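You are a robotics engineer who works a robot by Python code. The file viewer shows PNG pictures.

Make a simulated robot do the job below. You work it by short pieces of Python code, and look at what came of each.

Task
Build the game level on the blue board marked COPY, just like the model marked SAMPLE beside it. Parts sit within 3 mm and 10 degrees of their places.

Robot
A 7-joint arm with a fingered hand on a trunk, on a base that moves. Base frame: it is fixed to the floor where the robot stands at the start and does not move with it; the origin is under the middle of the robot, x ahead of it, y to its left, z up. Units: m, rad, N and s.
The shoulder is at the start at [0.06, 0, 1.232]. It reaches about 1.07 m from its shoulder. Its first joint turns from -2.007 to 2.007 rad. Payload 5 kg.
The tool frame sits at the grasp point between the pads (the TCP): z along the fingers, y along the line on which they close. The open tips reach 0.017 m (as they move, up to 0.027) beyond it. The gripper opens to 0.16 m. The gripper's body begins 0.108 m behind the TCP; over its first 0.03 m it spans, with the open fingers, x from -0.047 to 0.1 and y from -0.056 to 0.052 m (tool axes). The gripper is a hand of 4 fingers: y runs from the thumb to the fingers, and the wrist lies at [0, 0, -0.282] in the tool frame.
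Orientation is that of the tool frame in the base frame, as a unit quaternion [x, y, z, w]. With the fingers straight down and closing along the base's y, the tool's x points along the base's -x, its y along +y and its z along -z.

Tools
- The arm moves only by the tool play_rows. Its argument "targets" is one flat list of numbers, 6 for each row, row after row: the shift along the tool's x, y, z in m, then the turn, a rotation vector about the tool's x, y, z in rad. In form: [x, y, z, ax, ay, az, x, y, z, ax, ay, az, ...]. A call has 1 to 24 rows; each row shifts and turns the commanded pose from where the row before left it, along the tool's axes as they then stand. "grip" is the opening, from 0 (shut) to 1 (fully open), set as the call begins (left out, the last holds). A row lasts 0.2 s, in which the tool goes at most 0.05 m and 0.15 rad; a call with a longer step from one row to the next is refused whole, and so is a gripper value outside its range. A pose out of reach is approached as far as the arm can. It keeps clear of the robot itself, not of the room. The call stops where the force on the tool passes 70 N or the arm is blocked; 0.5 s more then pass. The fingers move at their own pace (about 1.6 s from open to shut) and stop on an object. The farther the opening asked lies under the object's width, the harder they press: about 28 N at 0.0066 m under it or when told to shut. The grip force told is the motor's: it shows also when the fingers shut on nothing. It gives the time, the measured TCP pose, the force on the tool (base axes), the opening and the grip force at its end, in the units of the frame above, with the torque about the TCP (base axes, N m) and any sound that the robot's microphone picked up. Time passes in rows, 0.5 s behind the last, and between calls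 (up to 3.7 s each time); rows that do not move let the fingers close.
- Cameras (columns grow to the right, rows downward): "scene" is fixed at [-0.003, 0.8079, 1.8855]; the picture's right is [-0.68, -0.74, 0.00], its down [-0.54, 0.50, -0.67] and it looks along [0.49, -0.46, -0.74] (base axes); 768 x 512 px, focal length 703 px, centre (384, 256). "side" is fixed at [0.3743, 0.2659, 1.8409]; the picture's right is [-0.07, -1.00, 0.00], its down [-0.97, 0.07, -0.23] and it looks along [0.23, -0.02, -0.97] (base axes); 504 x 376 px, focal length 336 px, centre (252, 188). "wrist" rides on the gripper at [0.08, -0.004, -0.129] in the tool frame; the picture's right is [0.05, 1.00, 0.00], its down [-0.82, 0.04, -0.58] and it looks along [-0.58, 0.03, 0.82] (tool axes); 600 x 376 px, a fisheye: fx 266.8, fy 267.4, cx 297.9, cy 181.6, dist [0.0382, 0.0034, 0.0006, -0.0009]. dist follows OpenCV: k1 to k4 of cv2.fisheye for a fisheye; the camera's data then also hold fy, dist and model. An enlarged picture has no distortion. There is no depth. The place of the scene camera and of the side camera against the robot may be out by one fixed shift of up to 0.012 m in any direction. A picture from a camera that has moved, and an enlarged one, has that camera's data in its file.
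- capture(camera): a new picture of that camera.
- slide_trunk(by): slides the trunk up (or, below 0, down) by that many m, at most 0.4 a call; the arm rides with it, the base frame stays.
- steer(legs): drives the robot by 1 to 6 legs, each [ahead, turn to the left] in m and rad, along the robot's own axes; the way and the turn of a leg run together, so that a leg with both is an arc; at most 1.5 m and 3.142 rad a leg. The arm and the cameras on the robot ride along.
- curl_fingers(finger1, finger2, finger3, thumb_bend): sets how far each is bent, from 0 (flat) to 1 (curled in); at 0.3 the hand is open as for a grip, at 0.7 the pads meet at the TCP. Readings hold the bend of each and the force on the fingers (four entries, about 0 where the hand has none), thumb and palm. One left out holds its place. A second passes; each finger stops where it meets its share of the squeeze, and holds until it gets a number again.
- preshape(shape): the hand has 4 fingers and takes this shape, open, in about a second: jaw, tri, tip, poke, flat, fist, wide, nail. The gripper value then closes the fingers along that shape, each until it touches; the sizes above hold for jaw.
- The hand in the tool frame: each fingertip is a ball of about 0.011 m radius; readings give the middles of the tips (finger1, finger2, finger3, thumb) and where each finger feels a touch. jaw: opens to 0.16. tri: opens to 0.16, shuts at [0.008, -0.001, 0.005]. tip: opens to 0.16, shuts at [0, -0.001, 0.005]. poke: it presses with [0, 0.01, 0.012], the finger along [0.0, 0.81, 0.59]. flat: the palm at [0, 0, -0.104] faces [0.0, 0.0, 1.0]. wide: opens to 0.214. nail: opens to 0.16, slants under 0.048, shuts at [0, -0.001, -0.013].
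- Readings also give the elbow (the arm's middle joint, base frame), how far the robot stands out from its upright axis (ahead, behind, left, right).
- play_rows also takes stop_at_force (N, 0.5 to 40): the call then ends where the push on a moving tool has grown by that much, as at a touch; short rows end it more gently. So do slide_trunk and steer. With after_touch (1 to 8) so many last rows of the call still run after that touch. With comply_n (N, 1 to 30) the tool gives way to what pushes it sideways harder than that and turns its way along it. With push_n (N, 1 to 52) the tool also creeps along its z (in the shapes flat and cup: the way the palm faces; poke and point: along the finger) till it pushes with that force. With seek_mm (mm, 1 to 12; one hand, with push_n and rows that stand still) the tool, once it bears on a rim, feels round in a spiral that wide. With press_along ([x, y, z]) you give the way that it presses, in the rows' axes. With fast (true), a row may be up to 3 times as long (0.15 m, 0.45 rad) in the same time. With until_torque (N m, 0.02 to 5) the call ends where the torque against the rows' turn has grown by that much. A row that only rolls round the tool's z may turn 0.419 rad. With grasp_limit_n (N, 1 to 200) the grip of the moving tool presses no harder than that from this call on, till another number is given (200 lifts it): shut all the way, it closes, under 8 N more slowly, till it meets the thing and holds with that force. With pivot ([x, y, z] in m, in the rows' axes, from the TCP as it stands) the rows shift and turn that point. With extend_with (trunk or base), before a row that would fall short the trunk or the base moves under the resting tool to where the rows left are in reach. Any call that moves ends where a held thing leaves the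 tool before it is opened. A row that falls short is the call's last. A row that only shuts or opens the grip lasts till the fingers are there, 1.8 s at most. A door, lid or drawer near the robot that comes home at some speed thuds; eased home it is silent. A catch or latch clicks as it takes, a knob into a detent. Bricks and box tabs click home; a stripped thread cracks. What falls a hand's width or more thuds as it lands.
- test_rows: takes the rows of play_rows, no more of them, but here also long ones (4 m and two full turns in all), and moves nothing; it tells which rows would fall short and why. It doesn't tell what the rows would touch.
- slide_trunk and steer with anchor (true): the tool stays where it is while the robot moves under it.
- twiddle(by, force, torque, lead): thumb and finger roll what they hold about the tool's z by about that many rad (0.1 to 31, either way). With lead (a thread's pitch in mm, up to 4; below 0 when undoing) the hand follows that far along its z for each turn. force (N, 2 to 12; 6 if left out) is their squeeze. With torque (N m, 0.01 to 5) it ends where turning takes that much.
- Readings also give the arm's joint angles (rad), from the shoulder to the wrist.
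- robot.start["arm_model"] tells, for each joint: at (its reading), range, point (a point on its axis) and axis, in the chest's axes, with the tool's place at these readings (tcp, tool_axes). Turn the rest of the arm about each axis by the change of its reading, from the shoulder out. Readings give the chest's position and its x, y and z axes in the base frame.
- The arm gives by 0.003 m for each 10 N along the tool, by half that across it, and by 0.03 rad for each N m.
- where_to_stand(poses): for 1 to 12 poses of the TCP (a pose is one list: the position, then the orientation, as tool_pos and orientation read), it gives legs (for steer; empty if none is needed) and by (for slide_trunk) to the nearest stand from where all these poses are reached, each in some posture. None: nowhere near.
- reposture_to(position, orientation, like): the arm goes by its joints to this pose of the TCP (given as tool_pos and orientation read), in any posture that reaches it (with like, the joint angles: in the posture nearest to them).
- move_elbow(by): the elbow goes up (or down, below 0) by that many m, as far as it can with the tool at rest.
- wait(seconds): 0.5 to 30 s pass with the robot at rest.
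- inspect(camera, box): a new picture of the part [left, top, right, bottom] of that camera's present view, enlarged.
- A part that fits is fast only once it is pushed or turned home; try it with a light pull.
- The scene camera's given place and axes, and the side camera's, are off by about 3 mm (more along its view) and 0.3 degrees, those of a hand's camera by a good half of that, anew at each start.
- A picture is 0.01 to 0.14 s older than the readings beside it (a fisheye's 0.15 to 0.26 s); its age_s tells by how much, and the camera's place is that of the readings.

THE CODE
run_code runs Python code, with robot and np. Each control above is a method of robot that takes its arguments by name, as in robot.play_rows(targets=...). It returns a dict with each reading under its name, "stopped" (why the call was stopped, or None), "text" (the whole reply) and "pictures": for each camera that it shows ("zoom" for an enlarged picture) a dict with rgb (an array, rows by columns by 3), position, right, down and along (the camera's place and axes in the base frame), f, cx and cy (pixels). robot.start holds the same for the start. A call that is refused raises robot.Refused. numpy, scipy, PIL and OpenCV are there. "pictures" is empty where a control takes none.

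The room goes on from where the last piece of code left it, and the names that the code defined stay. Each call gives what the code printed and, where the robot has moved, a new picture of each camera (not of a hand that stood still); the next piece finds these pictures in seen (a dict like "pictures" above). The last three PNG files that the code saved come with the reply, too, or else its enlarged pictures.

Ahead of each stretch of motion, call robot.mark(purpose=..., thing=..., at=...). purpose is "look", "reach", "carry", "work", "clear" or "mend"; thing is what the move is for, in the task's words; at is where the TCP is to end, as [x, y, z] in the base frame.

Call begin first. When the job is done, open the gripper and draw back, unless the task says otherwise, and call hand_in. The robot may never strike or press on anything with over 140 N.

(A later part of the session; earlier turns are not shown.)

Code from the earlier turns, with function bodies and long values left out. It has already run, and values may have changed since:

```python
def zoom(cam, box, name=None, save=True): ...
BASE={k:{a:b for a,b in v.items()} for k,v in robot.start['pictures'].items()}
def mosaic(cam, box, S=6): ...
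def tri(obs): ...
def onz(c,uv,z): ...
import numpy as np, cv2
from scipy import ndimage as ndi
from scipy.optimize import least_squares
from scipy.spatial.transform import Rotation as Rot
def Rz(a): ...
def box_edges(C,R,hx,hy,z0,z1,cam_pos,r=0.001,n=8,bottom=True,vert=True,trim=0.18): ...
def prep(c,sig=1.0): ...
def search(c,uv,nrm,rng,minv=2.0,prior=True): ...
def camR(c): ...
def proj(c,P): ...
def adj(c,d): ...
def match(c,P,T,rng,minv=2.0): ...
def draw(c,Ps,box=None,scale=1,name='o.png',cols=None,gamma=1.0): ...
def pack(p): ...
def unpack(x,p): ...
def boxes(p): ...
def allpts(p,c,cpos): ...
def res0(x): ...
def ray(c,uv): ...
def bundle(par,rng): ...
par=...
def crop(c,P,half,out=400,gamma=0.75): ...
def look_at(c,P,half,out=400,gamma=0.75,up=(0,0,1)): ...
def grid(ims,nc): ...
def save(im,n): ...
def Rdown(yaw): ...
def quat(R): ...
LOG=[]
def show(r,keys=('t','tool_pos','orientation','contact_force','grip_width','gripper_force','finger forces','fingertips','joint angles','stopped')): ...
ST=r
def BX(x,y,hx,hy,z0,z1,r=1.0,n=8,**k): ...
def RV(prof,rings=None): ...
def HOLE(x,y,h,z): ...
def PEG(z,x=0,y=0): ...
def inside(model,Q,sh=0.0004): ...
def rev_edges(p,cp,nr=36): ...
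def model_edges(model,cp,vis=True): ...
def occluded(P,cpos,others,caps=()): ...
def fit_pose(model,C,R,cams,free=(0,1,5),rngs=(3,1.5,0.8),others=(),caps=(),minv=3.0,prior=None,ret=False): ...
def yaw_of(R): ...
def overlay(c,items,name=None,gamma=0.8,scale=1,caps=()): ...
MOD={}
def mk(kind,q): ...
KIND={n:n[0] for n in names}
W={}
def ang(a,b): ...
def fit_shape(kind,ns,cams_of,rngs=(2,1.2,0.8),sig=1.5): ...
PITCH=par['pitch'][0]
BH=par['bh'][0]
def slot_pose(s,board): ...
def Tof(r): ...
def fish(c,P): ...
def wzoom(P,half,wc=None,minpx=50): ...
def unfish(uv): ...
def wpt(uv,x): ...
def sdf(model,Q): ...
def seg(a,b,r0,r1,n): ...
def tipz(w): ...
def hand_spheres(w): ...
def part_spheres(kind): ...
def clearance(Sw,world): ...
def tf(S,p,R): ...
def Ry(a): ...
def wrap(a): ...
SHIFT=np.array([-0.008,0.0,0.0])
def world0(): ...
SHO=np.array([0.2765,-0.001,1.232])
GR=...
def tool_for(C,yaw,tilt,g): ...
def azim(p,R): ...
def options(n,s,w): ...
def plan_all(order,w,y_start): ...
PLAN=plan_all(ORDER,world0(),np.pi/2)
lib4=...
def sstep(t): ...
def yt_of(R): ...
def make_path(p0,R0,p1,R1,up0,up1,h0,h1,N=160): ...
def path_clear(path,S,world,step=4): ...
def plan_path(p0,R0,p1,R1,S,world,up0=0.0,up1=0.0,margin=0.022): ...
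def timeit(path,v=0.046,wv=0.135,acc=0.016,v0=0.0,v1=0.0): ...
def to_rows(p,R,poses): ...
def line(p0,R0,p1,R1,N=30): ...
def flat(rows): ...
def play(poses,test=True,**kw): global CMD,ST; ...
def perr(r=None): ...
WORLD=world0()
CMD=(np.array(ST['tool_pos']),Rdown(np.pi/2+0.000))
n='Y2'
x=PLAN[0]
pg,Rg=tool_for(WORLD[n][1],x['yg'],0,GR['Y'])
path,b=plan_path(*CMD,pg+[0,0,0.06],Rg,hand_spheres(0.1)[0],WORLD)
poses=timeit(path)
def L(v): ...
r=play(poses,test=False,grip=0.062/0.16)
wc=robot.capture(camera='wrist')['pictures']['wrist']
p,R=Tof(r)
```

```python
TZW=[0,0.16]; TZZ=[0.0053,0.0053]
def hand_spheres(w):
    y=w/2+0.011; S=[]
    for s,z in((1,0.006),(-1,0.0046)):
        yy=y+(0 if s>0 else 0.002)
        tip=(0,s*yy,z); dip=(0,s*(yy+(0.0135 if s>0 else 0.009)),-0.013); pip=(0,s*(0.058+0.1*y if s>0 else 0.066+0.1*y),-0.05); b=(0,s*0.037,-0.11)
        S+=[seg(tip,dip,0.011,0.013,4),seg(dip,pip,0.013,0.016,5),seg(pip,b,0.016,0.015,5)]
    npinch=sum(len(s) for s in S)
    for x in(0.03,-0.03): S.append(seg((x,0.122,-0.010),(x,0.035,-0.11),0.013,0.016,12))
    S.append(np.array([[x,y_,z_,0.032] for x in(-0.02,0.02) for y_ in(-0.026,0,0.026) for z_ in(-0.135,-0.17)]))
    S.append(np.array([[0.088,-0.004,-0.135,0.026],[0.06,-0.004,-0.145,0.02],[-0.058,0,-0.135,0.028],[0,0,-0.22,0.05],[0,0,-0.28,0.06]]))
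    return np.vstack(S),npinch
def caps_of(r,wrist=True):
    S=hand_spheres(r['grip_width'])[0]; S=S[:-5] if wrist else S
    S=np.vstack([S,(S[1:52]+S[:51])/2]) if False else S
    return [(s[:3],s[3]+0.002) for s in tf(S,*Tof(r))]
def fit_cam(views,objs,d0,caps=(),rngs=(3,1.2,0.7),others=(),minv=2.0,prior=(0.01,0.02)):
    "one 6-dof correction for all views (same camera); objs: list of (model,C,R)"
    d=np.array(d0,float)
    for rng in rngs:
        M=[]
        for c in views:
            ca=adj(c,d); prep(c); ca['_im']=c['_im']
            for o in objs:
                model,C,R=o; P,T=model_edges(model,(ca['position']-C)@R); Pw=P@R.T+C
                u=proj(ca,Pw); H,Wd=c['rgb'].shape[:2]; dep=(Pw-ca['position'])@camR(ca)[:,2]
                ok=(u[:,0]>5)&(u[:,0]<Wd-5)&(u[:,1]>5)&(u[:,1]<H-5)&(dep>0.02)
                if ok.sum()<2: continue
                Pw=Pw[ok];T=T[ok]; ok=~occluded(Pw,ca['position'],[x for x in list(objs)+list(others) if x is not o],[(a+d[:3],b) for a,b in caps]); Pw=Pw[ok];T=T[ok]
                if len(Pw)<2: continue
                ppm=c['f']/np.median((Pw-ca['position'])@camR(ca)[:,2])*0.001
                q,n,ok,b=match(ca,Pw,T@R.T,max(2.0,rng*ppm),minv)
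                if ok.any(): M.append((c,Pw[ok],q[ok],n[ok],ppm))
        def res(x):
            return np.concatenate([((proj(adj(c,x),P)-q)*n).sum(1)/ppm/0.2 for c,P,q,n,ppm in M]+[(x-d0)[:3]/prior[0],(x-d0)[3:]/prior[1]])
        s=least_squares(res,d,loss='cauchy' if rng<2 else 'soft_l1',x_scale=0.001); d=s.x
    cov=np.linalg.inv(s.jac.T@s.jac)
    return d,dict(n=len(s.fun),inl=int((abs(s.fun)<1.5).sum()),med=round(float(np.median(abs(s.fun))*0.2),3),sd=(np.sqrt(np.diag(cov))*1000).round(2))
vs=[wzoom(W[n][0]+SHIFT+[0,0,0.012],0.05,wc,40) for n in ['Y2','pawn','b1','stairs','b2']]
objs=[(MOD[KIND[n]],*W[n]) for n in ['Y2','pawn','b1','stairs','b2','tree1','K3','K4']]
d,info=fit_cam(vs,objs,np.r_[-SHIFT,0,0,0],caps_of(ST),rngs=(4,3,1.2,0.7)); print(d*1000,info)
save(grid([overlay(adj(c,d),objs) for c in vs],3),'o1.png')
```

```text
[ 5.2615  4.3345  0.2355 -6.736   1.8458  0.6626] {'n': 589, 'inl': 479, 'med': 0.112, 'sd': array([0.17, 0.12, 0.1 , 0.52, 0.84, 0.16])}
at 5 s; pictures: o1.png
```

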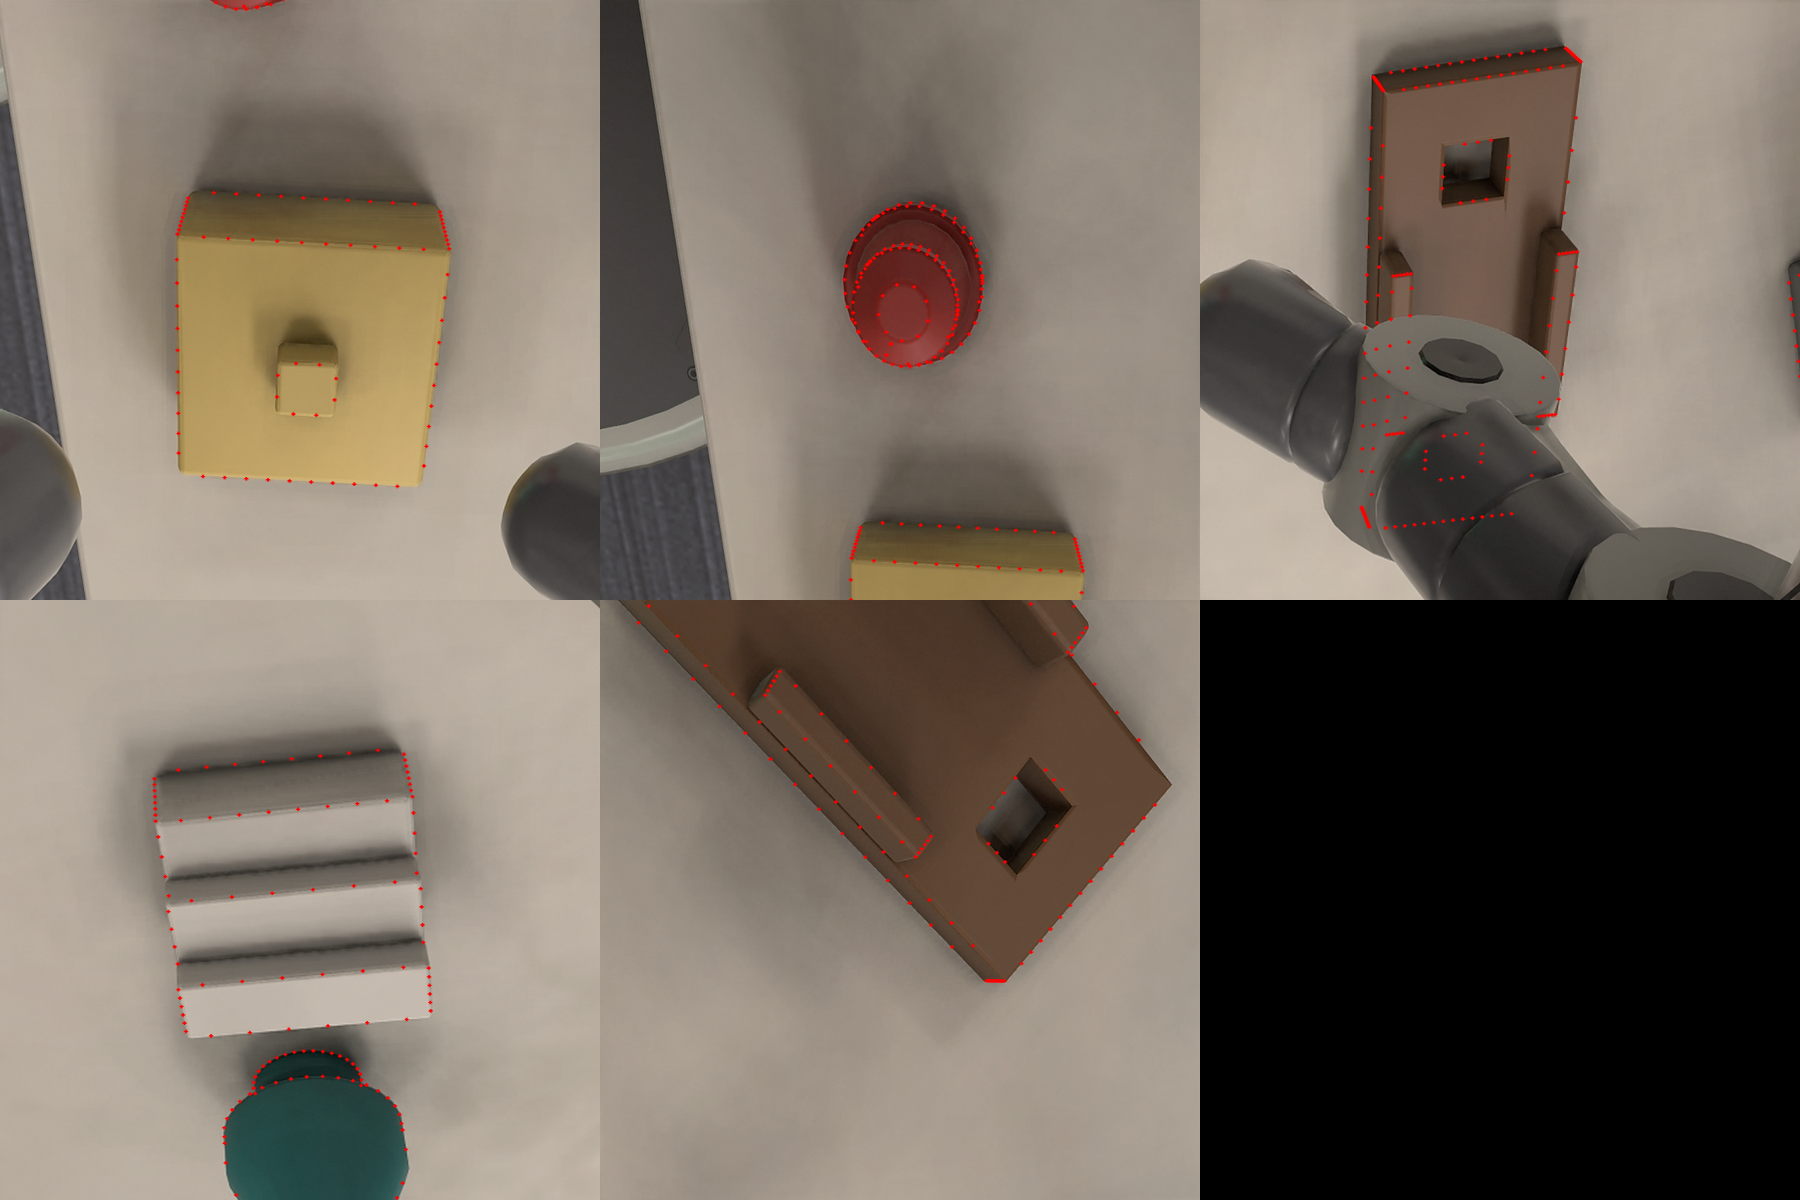

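```python
WV=[dict(r=ST,wc={a:b for a,b in wc.items() if a!='rgb'},d=d,cmd=CMD)]
def ball_pts(c,Cc,r=0.011,n=48):
    v=Cc-c['position']; D=np.linalg.norm(v); v/=D; a=np.cross(v,[0,0,1.]); a/=np.linalg.norm(a); b=np.cross(v,a)
    t=np.arange(n)*2*np.pi/n; rr=r*np.sqrt(1-(r/D)**2); cc=Cc-v*r*r/D
    return cc+rr*(np.cos(t)[:,None]*a+np.sin(t)[:,None]*b), -np.sin(t)[:,None]*a+np.cos(t)[:,None]*b
p,R=Tof(ST); ims=[]
for i in (3,1,0):
    Cc=p+R@np.array(ST['fingertips'][i]); z=wzoom(Cc,0.02,wc,48)
    ims.append(draw(z,[ball_pts(z,Cc)[0],Cc[None]],None,1,None,gamma=0.7))
save(grid(ims,3),'o1.png')
```

```text
at 5 s; pictures: o1.png
```

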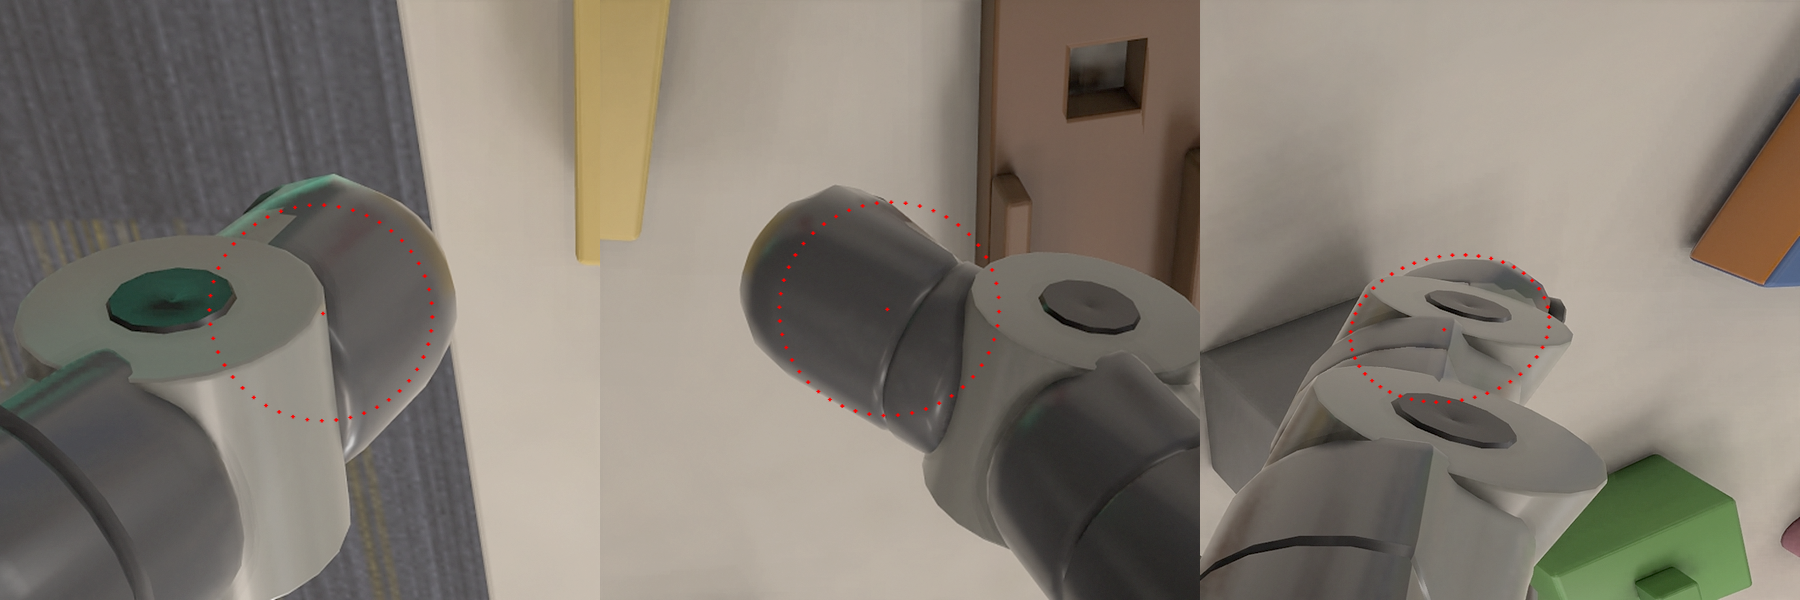

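```python
r=robot.capture(camera='wrist'); print(r['text']); print(r.keys())
def fzoom(cam,P,half,shift):
    base=adj(BASE[cam],par['cs' if cam=='scene' else 'cd']); base['position']=base['position']+shift
    u=proj(base,P)[0]; H,Wd=BASE[cam]['rgb'].shape[:2]; h=max(half*base['f']/np.linalg.norm(P-base['position']),H/12); wd=h*Wd/H
    l=np.clip(u[0]-wd,0,Wd-2*wd); t=np.clip(u[1]-h,0,H-2*h)
    z=zoom(cam,[l,t,np.ceil(l+2*wd),np.ceil(t+2*h)])
    z=adj(z,par['cs' if cam=='scene' else 'cd']); z['position']=z['position']+shift
    return z
SHIFT=np.array([-0.0055,-0.002,-0.0005])
p,R=Tof(ST)
z=fzoom('scene',p,0.06,SHIFT)
ims=[]
for i in (3,1,0):
    Cc=p+R@np.array(ST['fingertips'][i]); c2=look_at(z,Cc,0.03,600)
    ims.append(draw(c2,[ball_pts(c2,Cc)[0],Cc[None]],None,1,None))
save(grid(ims,3),'o1.png')
```

```text
taken
dict_keys(['stopped', 'text', 'taken', 'pictures'])
at 5 s; pictures: o1.png
```

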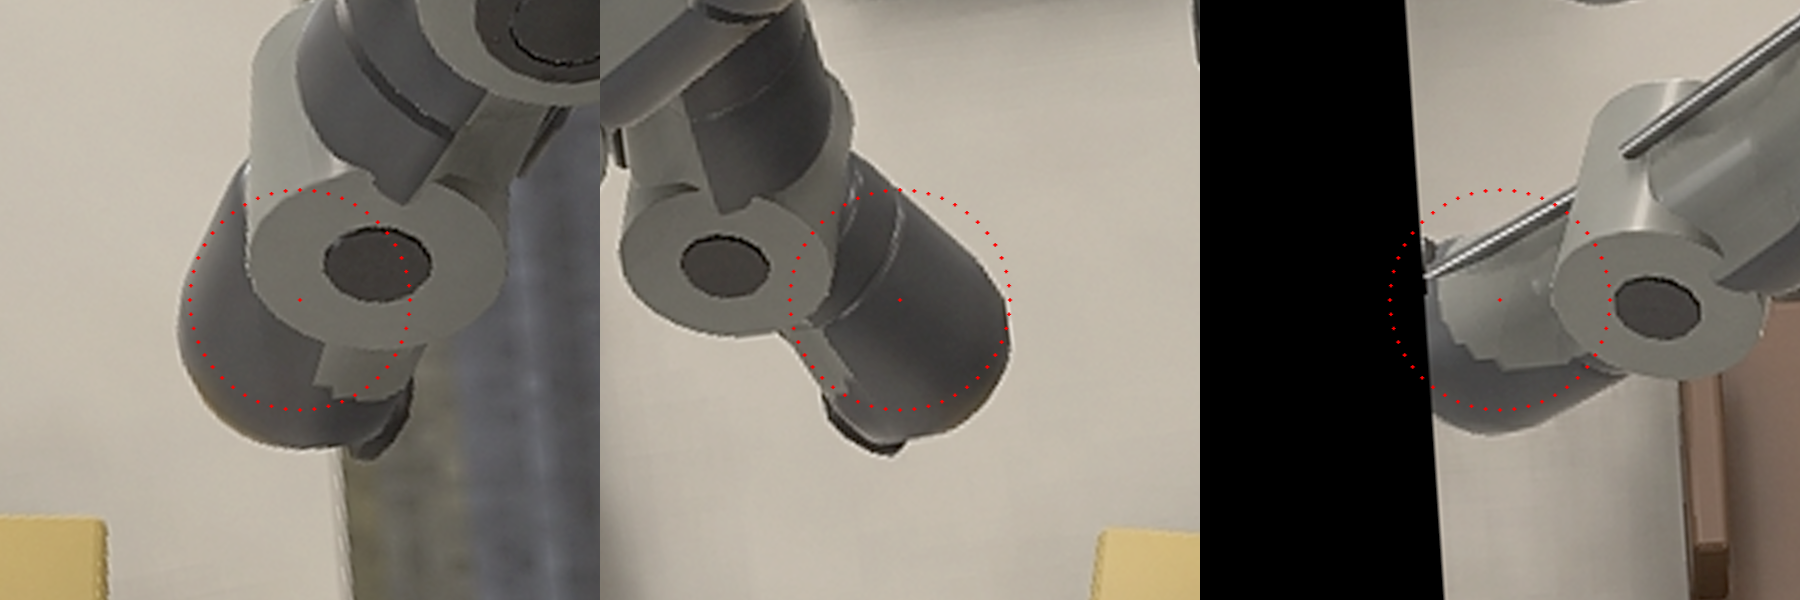

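```python
SHIFT=np.array([-0.0057,-0.0024,-0.0005]); WORLD=world0()
GR['Y']=GR['G']=(0.044,0.017)
pg,Rg=tool_for(WORLD['Y2'][1],x['yg'],0,GR['Y'])
robot.mark(purpose='reach',thing='yellow block',at=L(pg))
poses=timeit(line(*CMD,pg,Rg),v=0.025,acc=0.012); print(len(poses))
r=play(poses); print(r['text']); print(CMD[0],perr())
r=robot.play_rows(targets=[0.0]*6,grip=0.0,grasp_limit_n=10); ST=r; print(r['text']); print(perr())
```

```text
5
t: 6.7
tool_pos: [0.5643, -0.0053, 0.7689]
orientation: [0.486, 0.874, -0.001, 0.0]
contact_force: [0.0, 0.8, 0.6]
wrist_torque: [-0.01, -0.04, 0.01]
grip_width: 0.0617
gripper_force: 0.1
shape: tip
bend: [0.01, 0.55, 0.01, 0.54]
finger forces: [0.0, 1.5, 0.0, 0.1, 0.1, 0.0]
fingertips: [[0.0294, 0.1246, -0.0157], [-0.0003, 0.0401, 0.0065], [-0.0299, 0.1254, -0.0154], [0.0006, -0.0427, 0.0046]]
touch: [-, [0.0031, 0.0402, 0.018], -, -]
joint angles: [0.122, 0.899, 0.093, 2.449, 0.422, -0.25, -0.909]
elbow: [0.6009, -0.0354, 1.445]
joints allow a turn about the tool's z of: [4.887, -4.712]
trunk travel left (down, up): [-0.841, 0.149]
robot x, y, heading: [0.2168, 0.0005, 0.001]
stands out: [0.487, 0.302, 0.345, 0.345]
chest position: [0.217, 0.0003, 1.233]
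chest axes: [[1.0, 0.0001, 0.0001], [-0.0001, 1.0, 0.0], [-0.0001, 0.0, 1.0]]
[ 0.5631 -0.0081  0.7678] err mm [1.2 2.8 1.1] mrad [-1.7  1.   1.8]
t: 8.0
tool_pos: [0.5639, -0.0063, 0.769]
orientation: [0.486, 0.874, -0.002, -0.001]
contact_force: [0.1, 0.1, 3.9]
mean force: [0.47, 0.17, 2.96]
wrist_torque: [-0.02, 0.0, -0.02]
grip_width: 0.0422
gripper_force: 5.4
shape: tip
bend: [0.01, 0.59, 0.01, 0.6]
finger forces: [0.0, 3.4, 0.0, 0.1, 3.3, 0.0]
fingertips: [[0.0294, 0.1246, -0.0157], [-0.0003, 0.0333, 0.0058], [-0.0299, 0.1254, -0.0154], [-0.0007, -0.032, 0.0041]]
touch: [-, [0.0004, 0.0286, 0.0144], -, [0.0012, -0.0311, 0.0141]]
joint angles: [0.122, 0.899, 0.091, 2.449, 0.419, -0.248, -0.908]
elbow: [0.6009, -0.0354, 1.445]
joints allow a turn about the tool's z of: [4.887, -4.712]
trunk travel left (down, up): [-0.841, 0.149]
robot x, y, heading: [0.2168, 0.0005, 0.001]
stands out: [0.486, 0.302, 0.345, 0.345]
chest position: [0.217, 0.0004, 1.233]
chest axes: [[1.0, 0.0, 0.0001], [0.0, 1.0, 0.0], [-0.0001, 0.0, 1.0]]
err mm [0.8 1.8 1.2] mrad [-2.5  3.7  1.8]
at 8 s; pictures: scene, wrist, side
```

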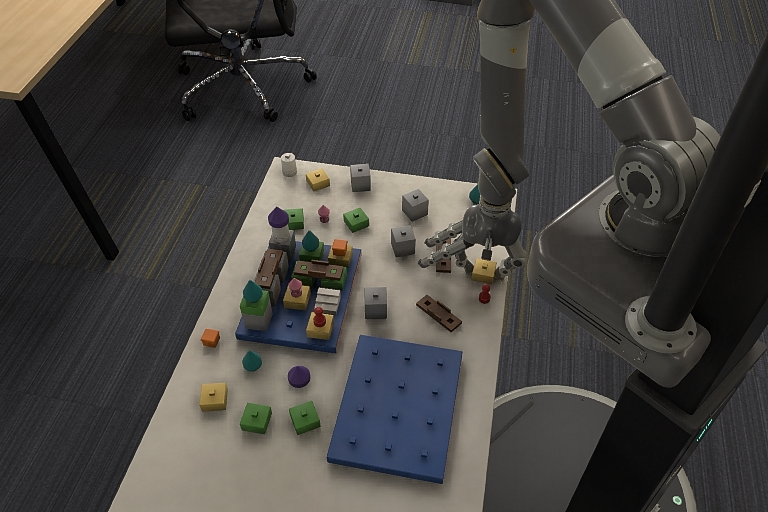

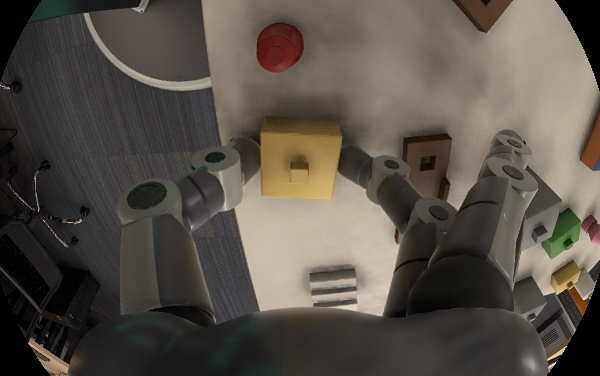

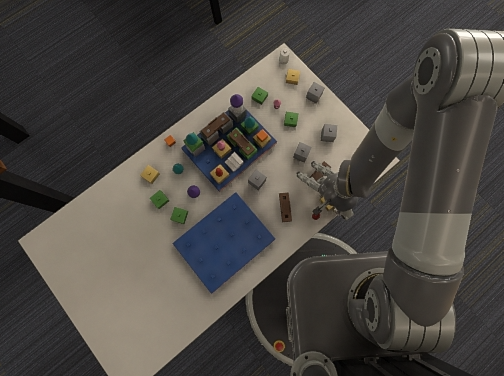

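```python
wc=robot.capture(camera='wrist')['pictures']['wrist']
vs=[wzoom(W[n][0]+SHIFT+[0,0,0.012],0.04,wc,40) for n in ['Y2','pawn','b1','stairs','K3']]
objs=[(MOD[KIND[n]],*W[n]) for n in ['pawn','b1','stairs','b2','K3','K4']]
d,info=fit_cam(vs,objs,WV[0]['d'],caps_of(ST),rngs=(3,1.2,0.7),others=[(MOD['Y'],*W['Y2'])]); print(d*1000,info)
WV.append(dict(r=ST,wc={a:b for a,b in wc.items() if a!='rgb'},d=d,cmd=CMD))
for v in WV: print(v['wc']['position'], v['wc']['position']+v['d'][:3])
C,R,info=fit_pose(MOD['Y'],*W['Y2'],[adj(vs[0],d)],free=range(6),caps=[(a+d[:3],b) for a,b in caps_of(ST)],rngs=(3,1.2,0.7),minv=1.5); print((C-W['Y2'][0])*1000,Rot.from_matrix(R@W['Y2'][1].T).as_rotvec()*1000,info)
save(grid([overlay(adj(c,d),objs+[(MOD['Y'],C,R)]) for c in vs],3),'o1.png')
p,Rt=Tof(ST); print((wc['position']-p)@Rt)
```

```text
[ 5.0925  2.9915  0.9363 -3.4675 -1.6808  0.2164] {'n': 233, 'inl': 179, 'med': 0.1, 'sd': array([0.15, 0.1 , 0.21, 0.7 , 1.19, 0.25])}
[0.5157 0.0621 0.962 ] [0.521  0.0664 0.9622]
[0.5176 0.06   0.8964] [0.5227 0.063  0.8973]
[1.2358 1.0081 0.1026] [ 0.8864 -0.087  -2.3648] {'n': [74], 'med': 0.034, 'inl': 72}
[ 0.0807 -0.0049 -0.1274]
at 8 s; pictures: o1.png
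```

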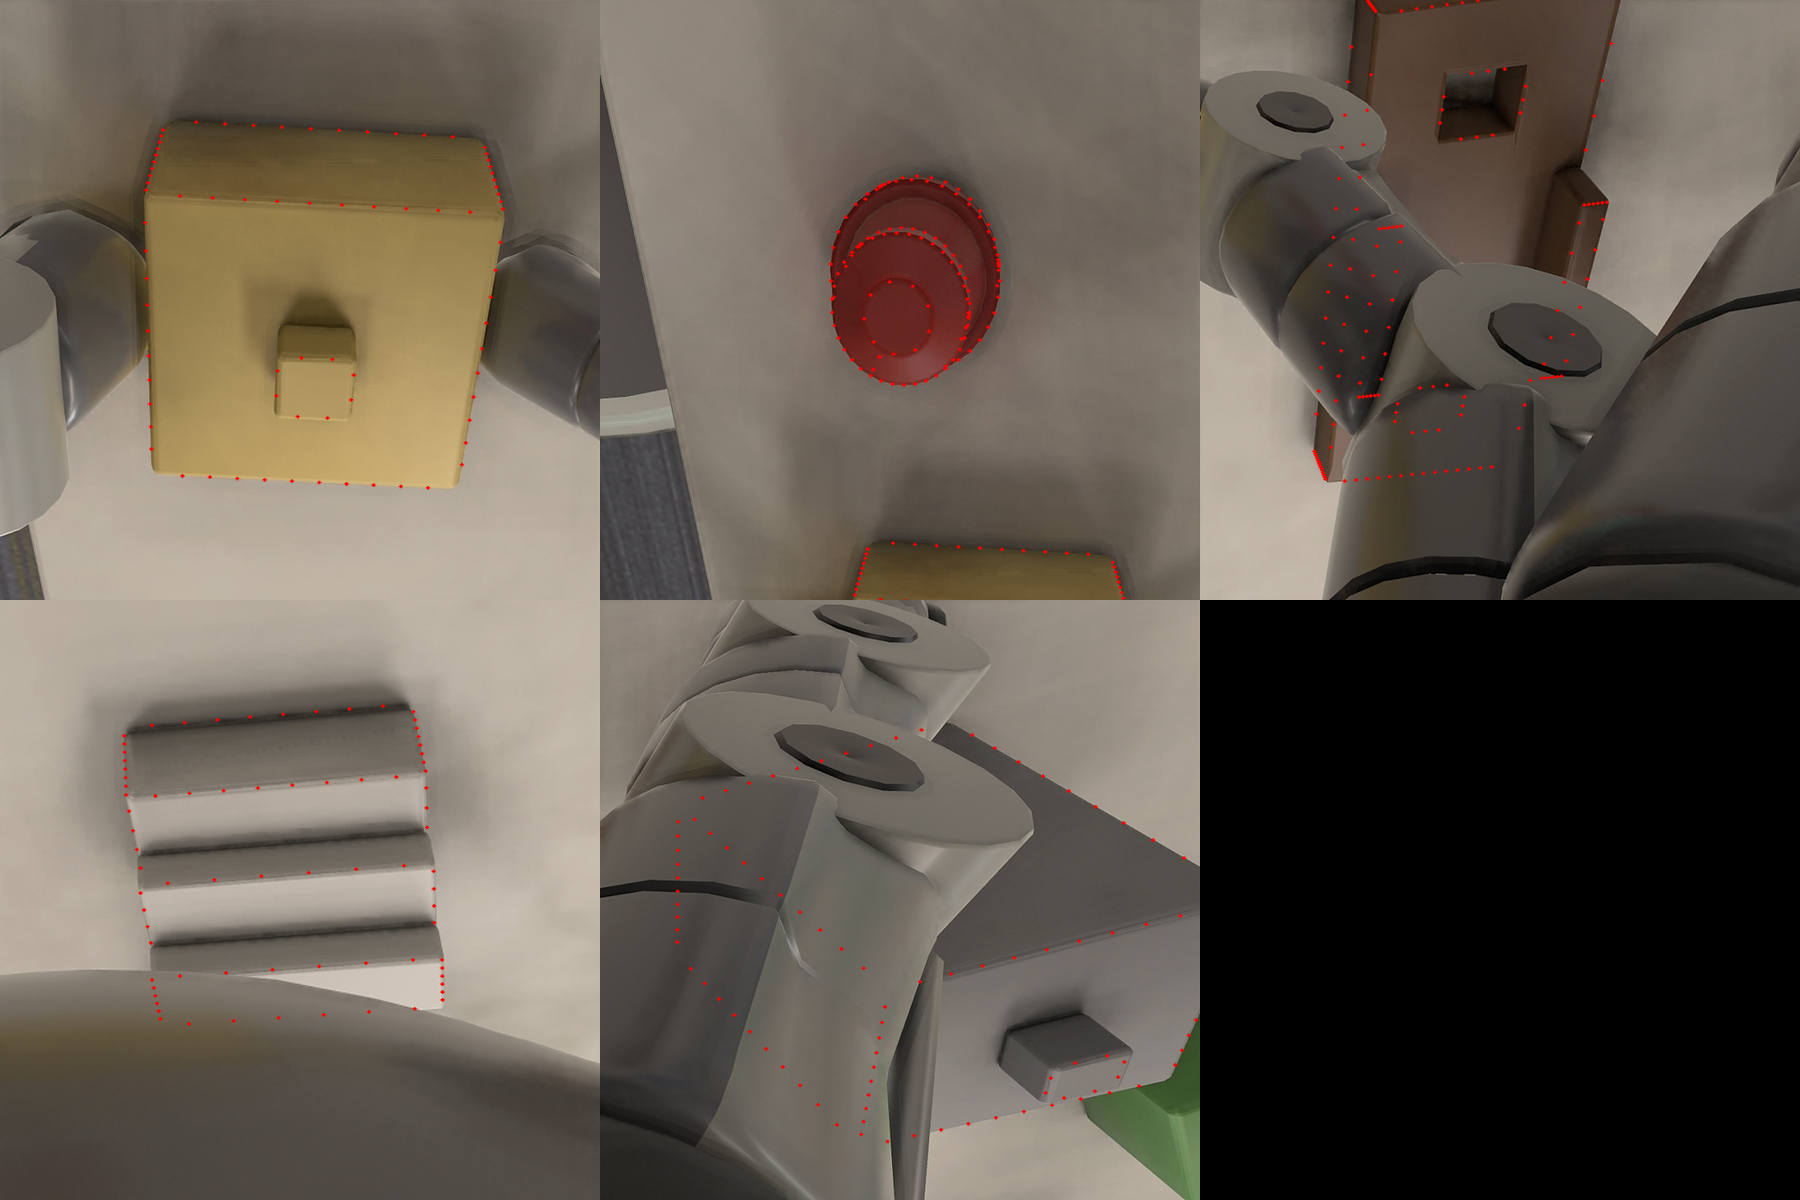

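```python
SHIFT=np.array([-0.0057,-0.0024,0.005]); WORLD=world0()
HE=np.array([0,0,-0.0045,0,0,0.])   # wrist camera mount correction, tool frame
def wcorr(c,Rt):
    return adj(c,np.r_[Rt@HE[:3],Rt@HE[3:]])
_mp=make_path
def make_path(p0,R0,p1,R1,up0,up1,h0,h1,N=160):
    path=_mp(p0,R0,p1,R1,up0,up1,h0,h1,N)
    wr=np.array([p-R[:,2]*0.282-SHO for p,R in path]); r=np.hypot(wr[:,0],wr[:,1])
    need=np.sqrt(np.maximum(0.309**2-wr[:,2]**2,0)); ex=np.maximum(need-r,0)
    if ex.max()>0:
        e2=np.maximum(ndi.gaussian_filter1d(ndi.maximum_filter1d(ex,15),6),ex)
        P=np.array([p for p,R in path]); dd=np.minimum(np.linalg.norm((P-p0)[:,:2],axis=1),np.linalg.norm((P-p1)[:,:2],axis=1))
        e2=e2*np.clip(dd/0.01,0,1)
        path=[(p+np.r_[w_[:2]/r_*e,0],R) for (p,R),w_,r_,e in zip(path,wr,r,e2)]
    return path
def in_tool(C,R,p,Rt): return Rt.T@(C-p),Rt.T@R
def tool_from(hold,C,R):
    Rt=R@hold[1].T; return C-Rt@hold[0],Rt
def best_sym(R,Rref,step):
    "R turned about its z by a multiple of step, nearest to Rref"
    dy=wrap(yaw_of(Rref)-yaw_of(R)); return R@Rz(np.round(dy/step)*step if step else dy)
p,Rt=Tof(ST)
Cb=C-d[:3]+[0,0,0.0045]; HOLD=in_tool(Cb,R,p,Rt); print(HOLD[0])
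del WORLD['Y2']
Cs,Rs=slot_pose('y03',WORLD['CB'][1:]); Rs=best_sym(Rs,Rdown(PLAN[0]['yp'])@HOLD[1],np.pi/2)
pt,Rtt=tool_from(HOLD,Cs+[0,0,0.020],Rs); print(pt,np.degrees(yt_of(Rtt)[0]),yt_of(Rtt)[1])
Rtt=Rdown(yt_of(Rtt)[0])
S=np.vstack([hand_spheres(0.044)[0],tf(part_spheres('Y'),*HOLD)])
path,b=plan_path(*CMD,pt,Rtt,S,WORLD,up0=0.012); poses=timeit(path); print(b[0],b[2:],len(poses)); print(np.array([p for p,R in poses]))
print(robot.test_rows(targets=flat(to_rows(*CMD,poses)))['text'])
```

```text
[-0.0017  0.0003  0.0193]
[0.4602 0.2331 0.8121] 36.22413634579687 [ 0.005  -0.0009 -0.    ]
0.001242872143060722 (0.1, 0.04) 11
[[ 0.5631 -0.0081  0.7745]
 [ 0.5623 -0.0062  0.7943]
 [ 0.5639  0.0119  0.8212]
 [ 0.5645  0.0494  0.8388]
 [ 0.5544  0.0893  0.8463]
 [ 0.5385  0.128   0.8485]
 [ 0.5191  0.1651  0.8467]
 [ 0.4937  0.1977  0.8407]
 [ 0.4697  0.2182  0.8303]
 [ 0.4611  0.2312  0.8184]
 [ 0.4602  0.2331  0.8121]]
every row is in reach
fingertips at the last pose, as now bent (base frame): [[0.545, 0.333, 0.827], [0.488, 0.254, 0.806], [0.58, 0.284, 0.827], [0.436, 0.216, 0.808]]
at 8 s; pictures: scene, wrist, side
```

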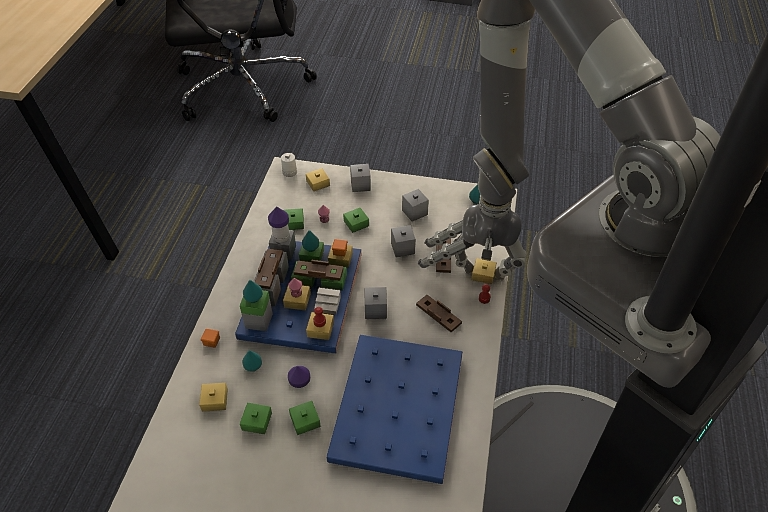

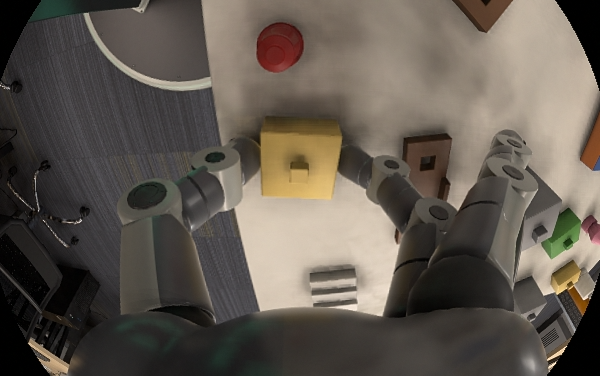

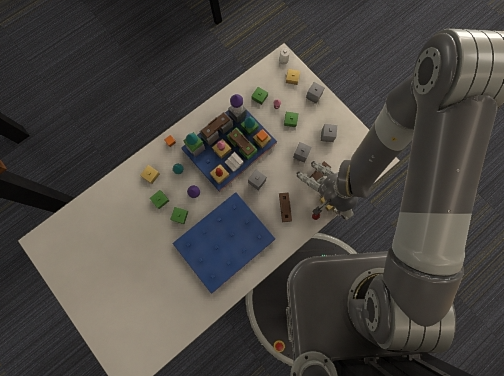

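```python
robot.mark(purpose='carry',thing='yellow block',at=L(pt-[0,0,0.02]))
r=play(poses,test=False); print(r['text']); print(CMD[0],perr())
```

```text
t: 10.7
tool_pos: [0.461, 0.2351, 0.8109]
orientation: [0.452, 0.892, 0.001, -0.001]
contact_force: [-0.1, 0.1, -0.7]
wrist_torque: [-0.03, 0.01, 0.01]
grip_width: 0.0407
gripper_force: 9.9
shape: tip
bend: [0.27, 0.6, 0.27, 0.6]
finger forces: [0.0, 8.4, 0.0, 0.0, 8.4, 0.0]
fingertips: [[0.0294, 0.0937, 0.0052], [0.0001, 0.0314, 0.0055], [-0.0302, 0.0944, 0.0056], [0.0008, -0.0307, 0.0038]]
touch: [-, [0.0002, 0.0227, 0.0054], -, [0.0004, -0.0206, 0.004]]
joint angles: [-0.766, 0.756, 0.133, 2.48, 0.805, -0.147, -0.499]
elbow: [0.49, 0.2076, 1.4859]
joints allow a turn about the tool's z of: [4.014, -5.061]
trunk travel left (down, up): [-0.841, 0.149]
robot x, y, heading: [0.2168, 0.0005, 0.001]
stands out: [0.354, 0.302, 0.345, 0.345]
chest position: [0.2176, 0.0004, 1.2324]
chest axes: [[1.0, 0.0, 0.0001], [0.0, 1.0, -0.0003], [-0.0001, 0.0003, 1.0]]
[0.4602 0.2331 0.8121] err mm [ 0.8  2.  -1.2] mrad [2.7 0.9 0.5]
at 11 s; pictures: scene, wrist, side
```

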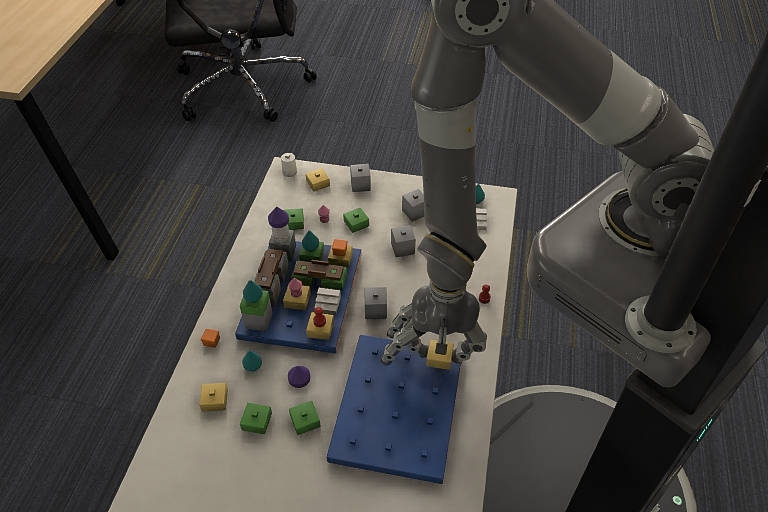

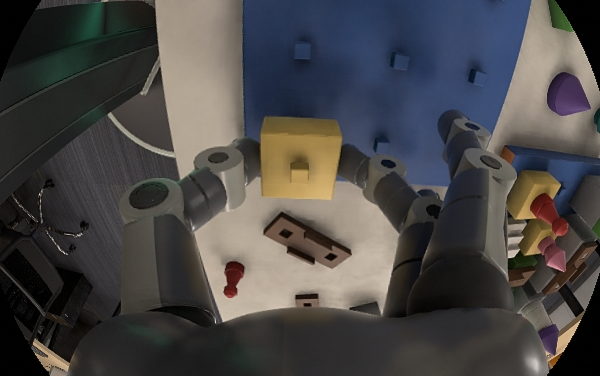

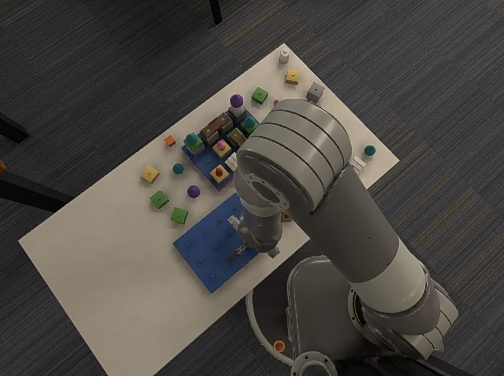

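```python
def PEG2(z,x=0,y=0): return BX(x,y,4.8,4.8,z,z+7.9,1.0,4,bottom=False,vert=False,trim=0.22)
BOARDP=[[PEG2(BH*1000,(i-1.5)*PITCH*1000,(j-1)*PITCH*1000)] for i in range(4) for j in range(3)]
BOARD=[BX(0,0,129.9,100.2,0,BH*1000,1.0,40,vert=False,bottom=False,trim=0.02)]+[b[0] for b in BOARDP]
WORLD['CB']=(BOARD,)+WORLD['CB'][1:]
def caps_of(r,wrist=True):
    S=hand_spheres(r['grip_width'])[0]; S=np.vstack([S[:28],S[52:-5] if wrist else S[52:]])
    for i in (0,2): S=np.vstack([S,seg(r['fingertips'][i],(0.03-0.03*i,0.04,-0.11),0.015,0.021,14)])
    return [(s[:3],s[3]+0.002) for s in tf(S,*Tof(r))]
p,Rt=Tof(ST); wc=robot.capture(camera='wrist')['pictures']['wrist']
Cb,Rb=p+Rt@HOLD[0],Rt@HOLD[1]
tg=[Cb+[0,0,0.015]]+[WORLD['CB'][1]+WORLD['CB'][2]@np.array([(c_-1.5)*PITCH,(r_-1)*PITCH,BH]) for r_,c_ in[(0,2),(1,2),(1,3),(2,2)]]+[WORLD['b2'][1]]
vs=[wcorr(wzoom(P,0.036,wc,45),Rt) for P in tg]
objs=[WORLD[n] for n in ['CB','b2','pawn']]
d,info=fit_cam(vs,objs,np.zeros(6),caps_of(ST),rngs=(3,1.2,0.7),others=[(MOD['Y'],Cb,Rb)],minv=1.5); print(d*1000,info)
C,R,info=fit_pose(MOD['Y'],Cb+d[:3],Rb,[adj(vs[0],d)],free=range(6),caps=[(a+d[:3],b) for a,b in caps_of(ST)],rngs=(3,1.2,0.7),minv=1.5)
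print('vs slot (u,v,z) mm',(C-Cs)@WORLD['CB'][2]*1000,Rot.from_matrix(R@Rs.T).as_rotvec()@WORLD['CB'][2]*1000,info)
save(grid([overlay(adj(c,d),objs+[(MOD['Y'],C,R)],gamma=0.6) for c in vs],3),'o1.png')
zs=fzoom('scene',Cb,0.06,SHIFT)
ds,info=fit_cam([zs],[WORLD['CB']],np.zeros(6),caps_of(ST,False),rngs=(1.5,0.7),others=[(MOD['Y'],C,R)],minv=1.5,prior=(0.001,0.0002)); print(ds*1000,info)
C2,R2,info=fit_pose(MOD['Y'],C,R,[adj(vs[0],d),adj(zs,ds)],free=range(6),caps=[(a+d[:3],b) for a,b in caps_of(ST)],rngs=(1.2,0.7),minv=1.5)
print('both',(C2-Cs)@WORLD['CB'][2]*1000,Rot.from_matrix(R2@Rs.T).as_rotvec()@WORLD['CB'][2]*1000,info)
overlay(adj(zs,ds),[WORLD['CB'],(MOD['Y'],C,R)],'o2.png',scale=2);
print((wc['position']-p)@Rt)
```

```text
[-2.1289 -0.8039  2.1905 -3.1558 -4.2292  1.8747] {'n': 330, 'inl': 269, 'med': 0.142, 'sd': array([0.21, 0.19, 0.17, 0.6 , 1.16, 0.3 ])}
vs slot (u,v,z) mm [-2.6257  1.2785 21.7826] [-4.961   5.9581  2.9866] {'n': [75], 'med': 0.029, 'inl': 71}
[ 0.3303 -0.2246 -0.7485 -0.0003 -0.0249  0.0108] {'n': 74, 'inl': 63, 'med': 0.078, 'sd': array([0.38, 0.42, 0.77, 0.2 , 0.2 , 0.2 ])}
both [-2.5898  1.3228 21.6436] [-2.9987  5.0546  1.3002] {'n': [75, 54], 'med': 0.097, 'inl': 82}
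[ 0.0812 -0.0035 -0.1282]
at 11 s; pictures: o1.png, o2.png
```

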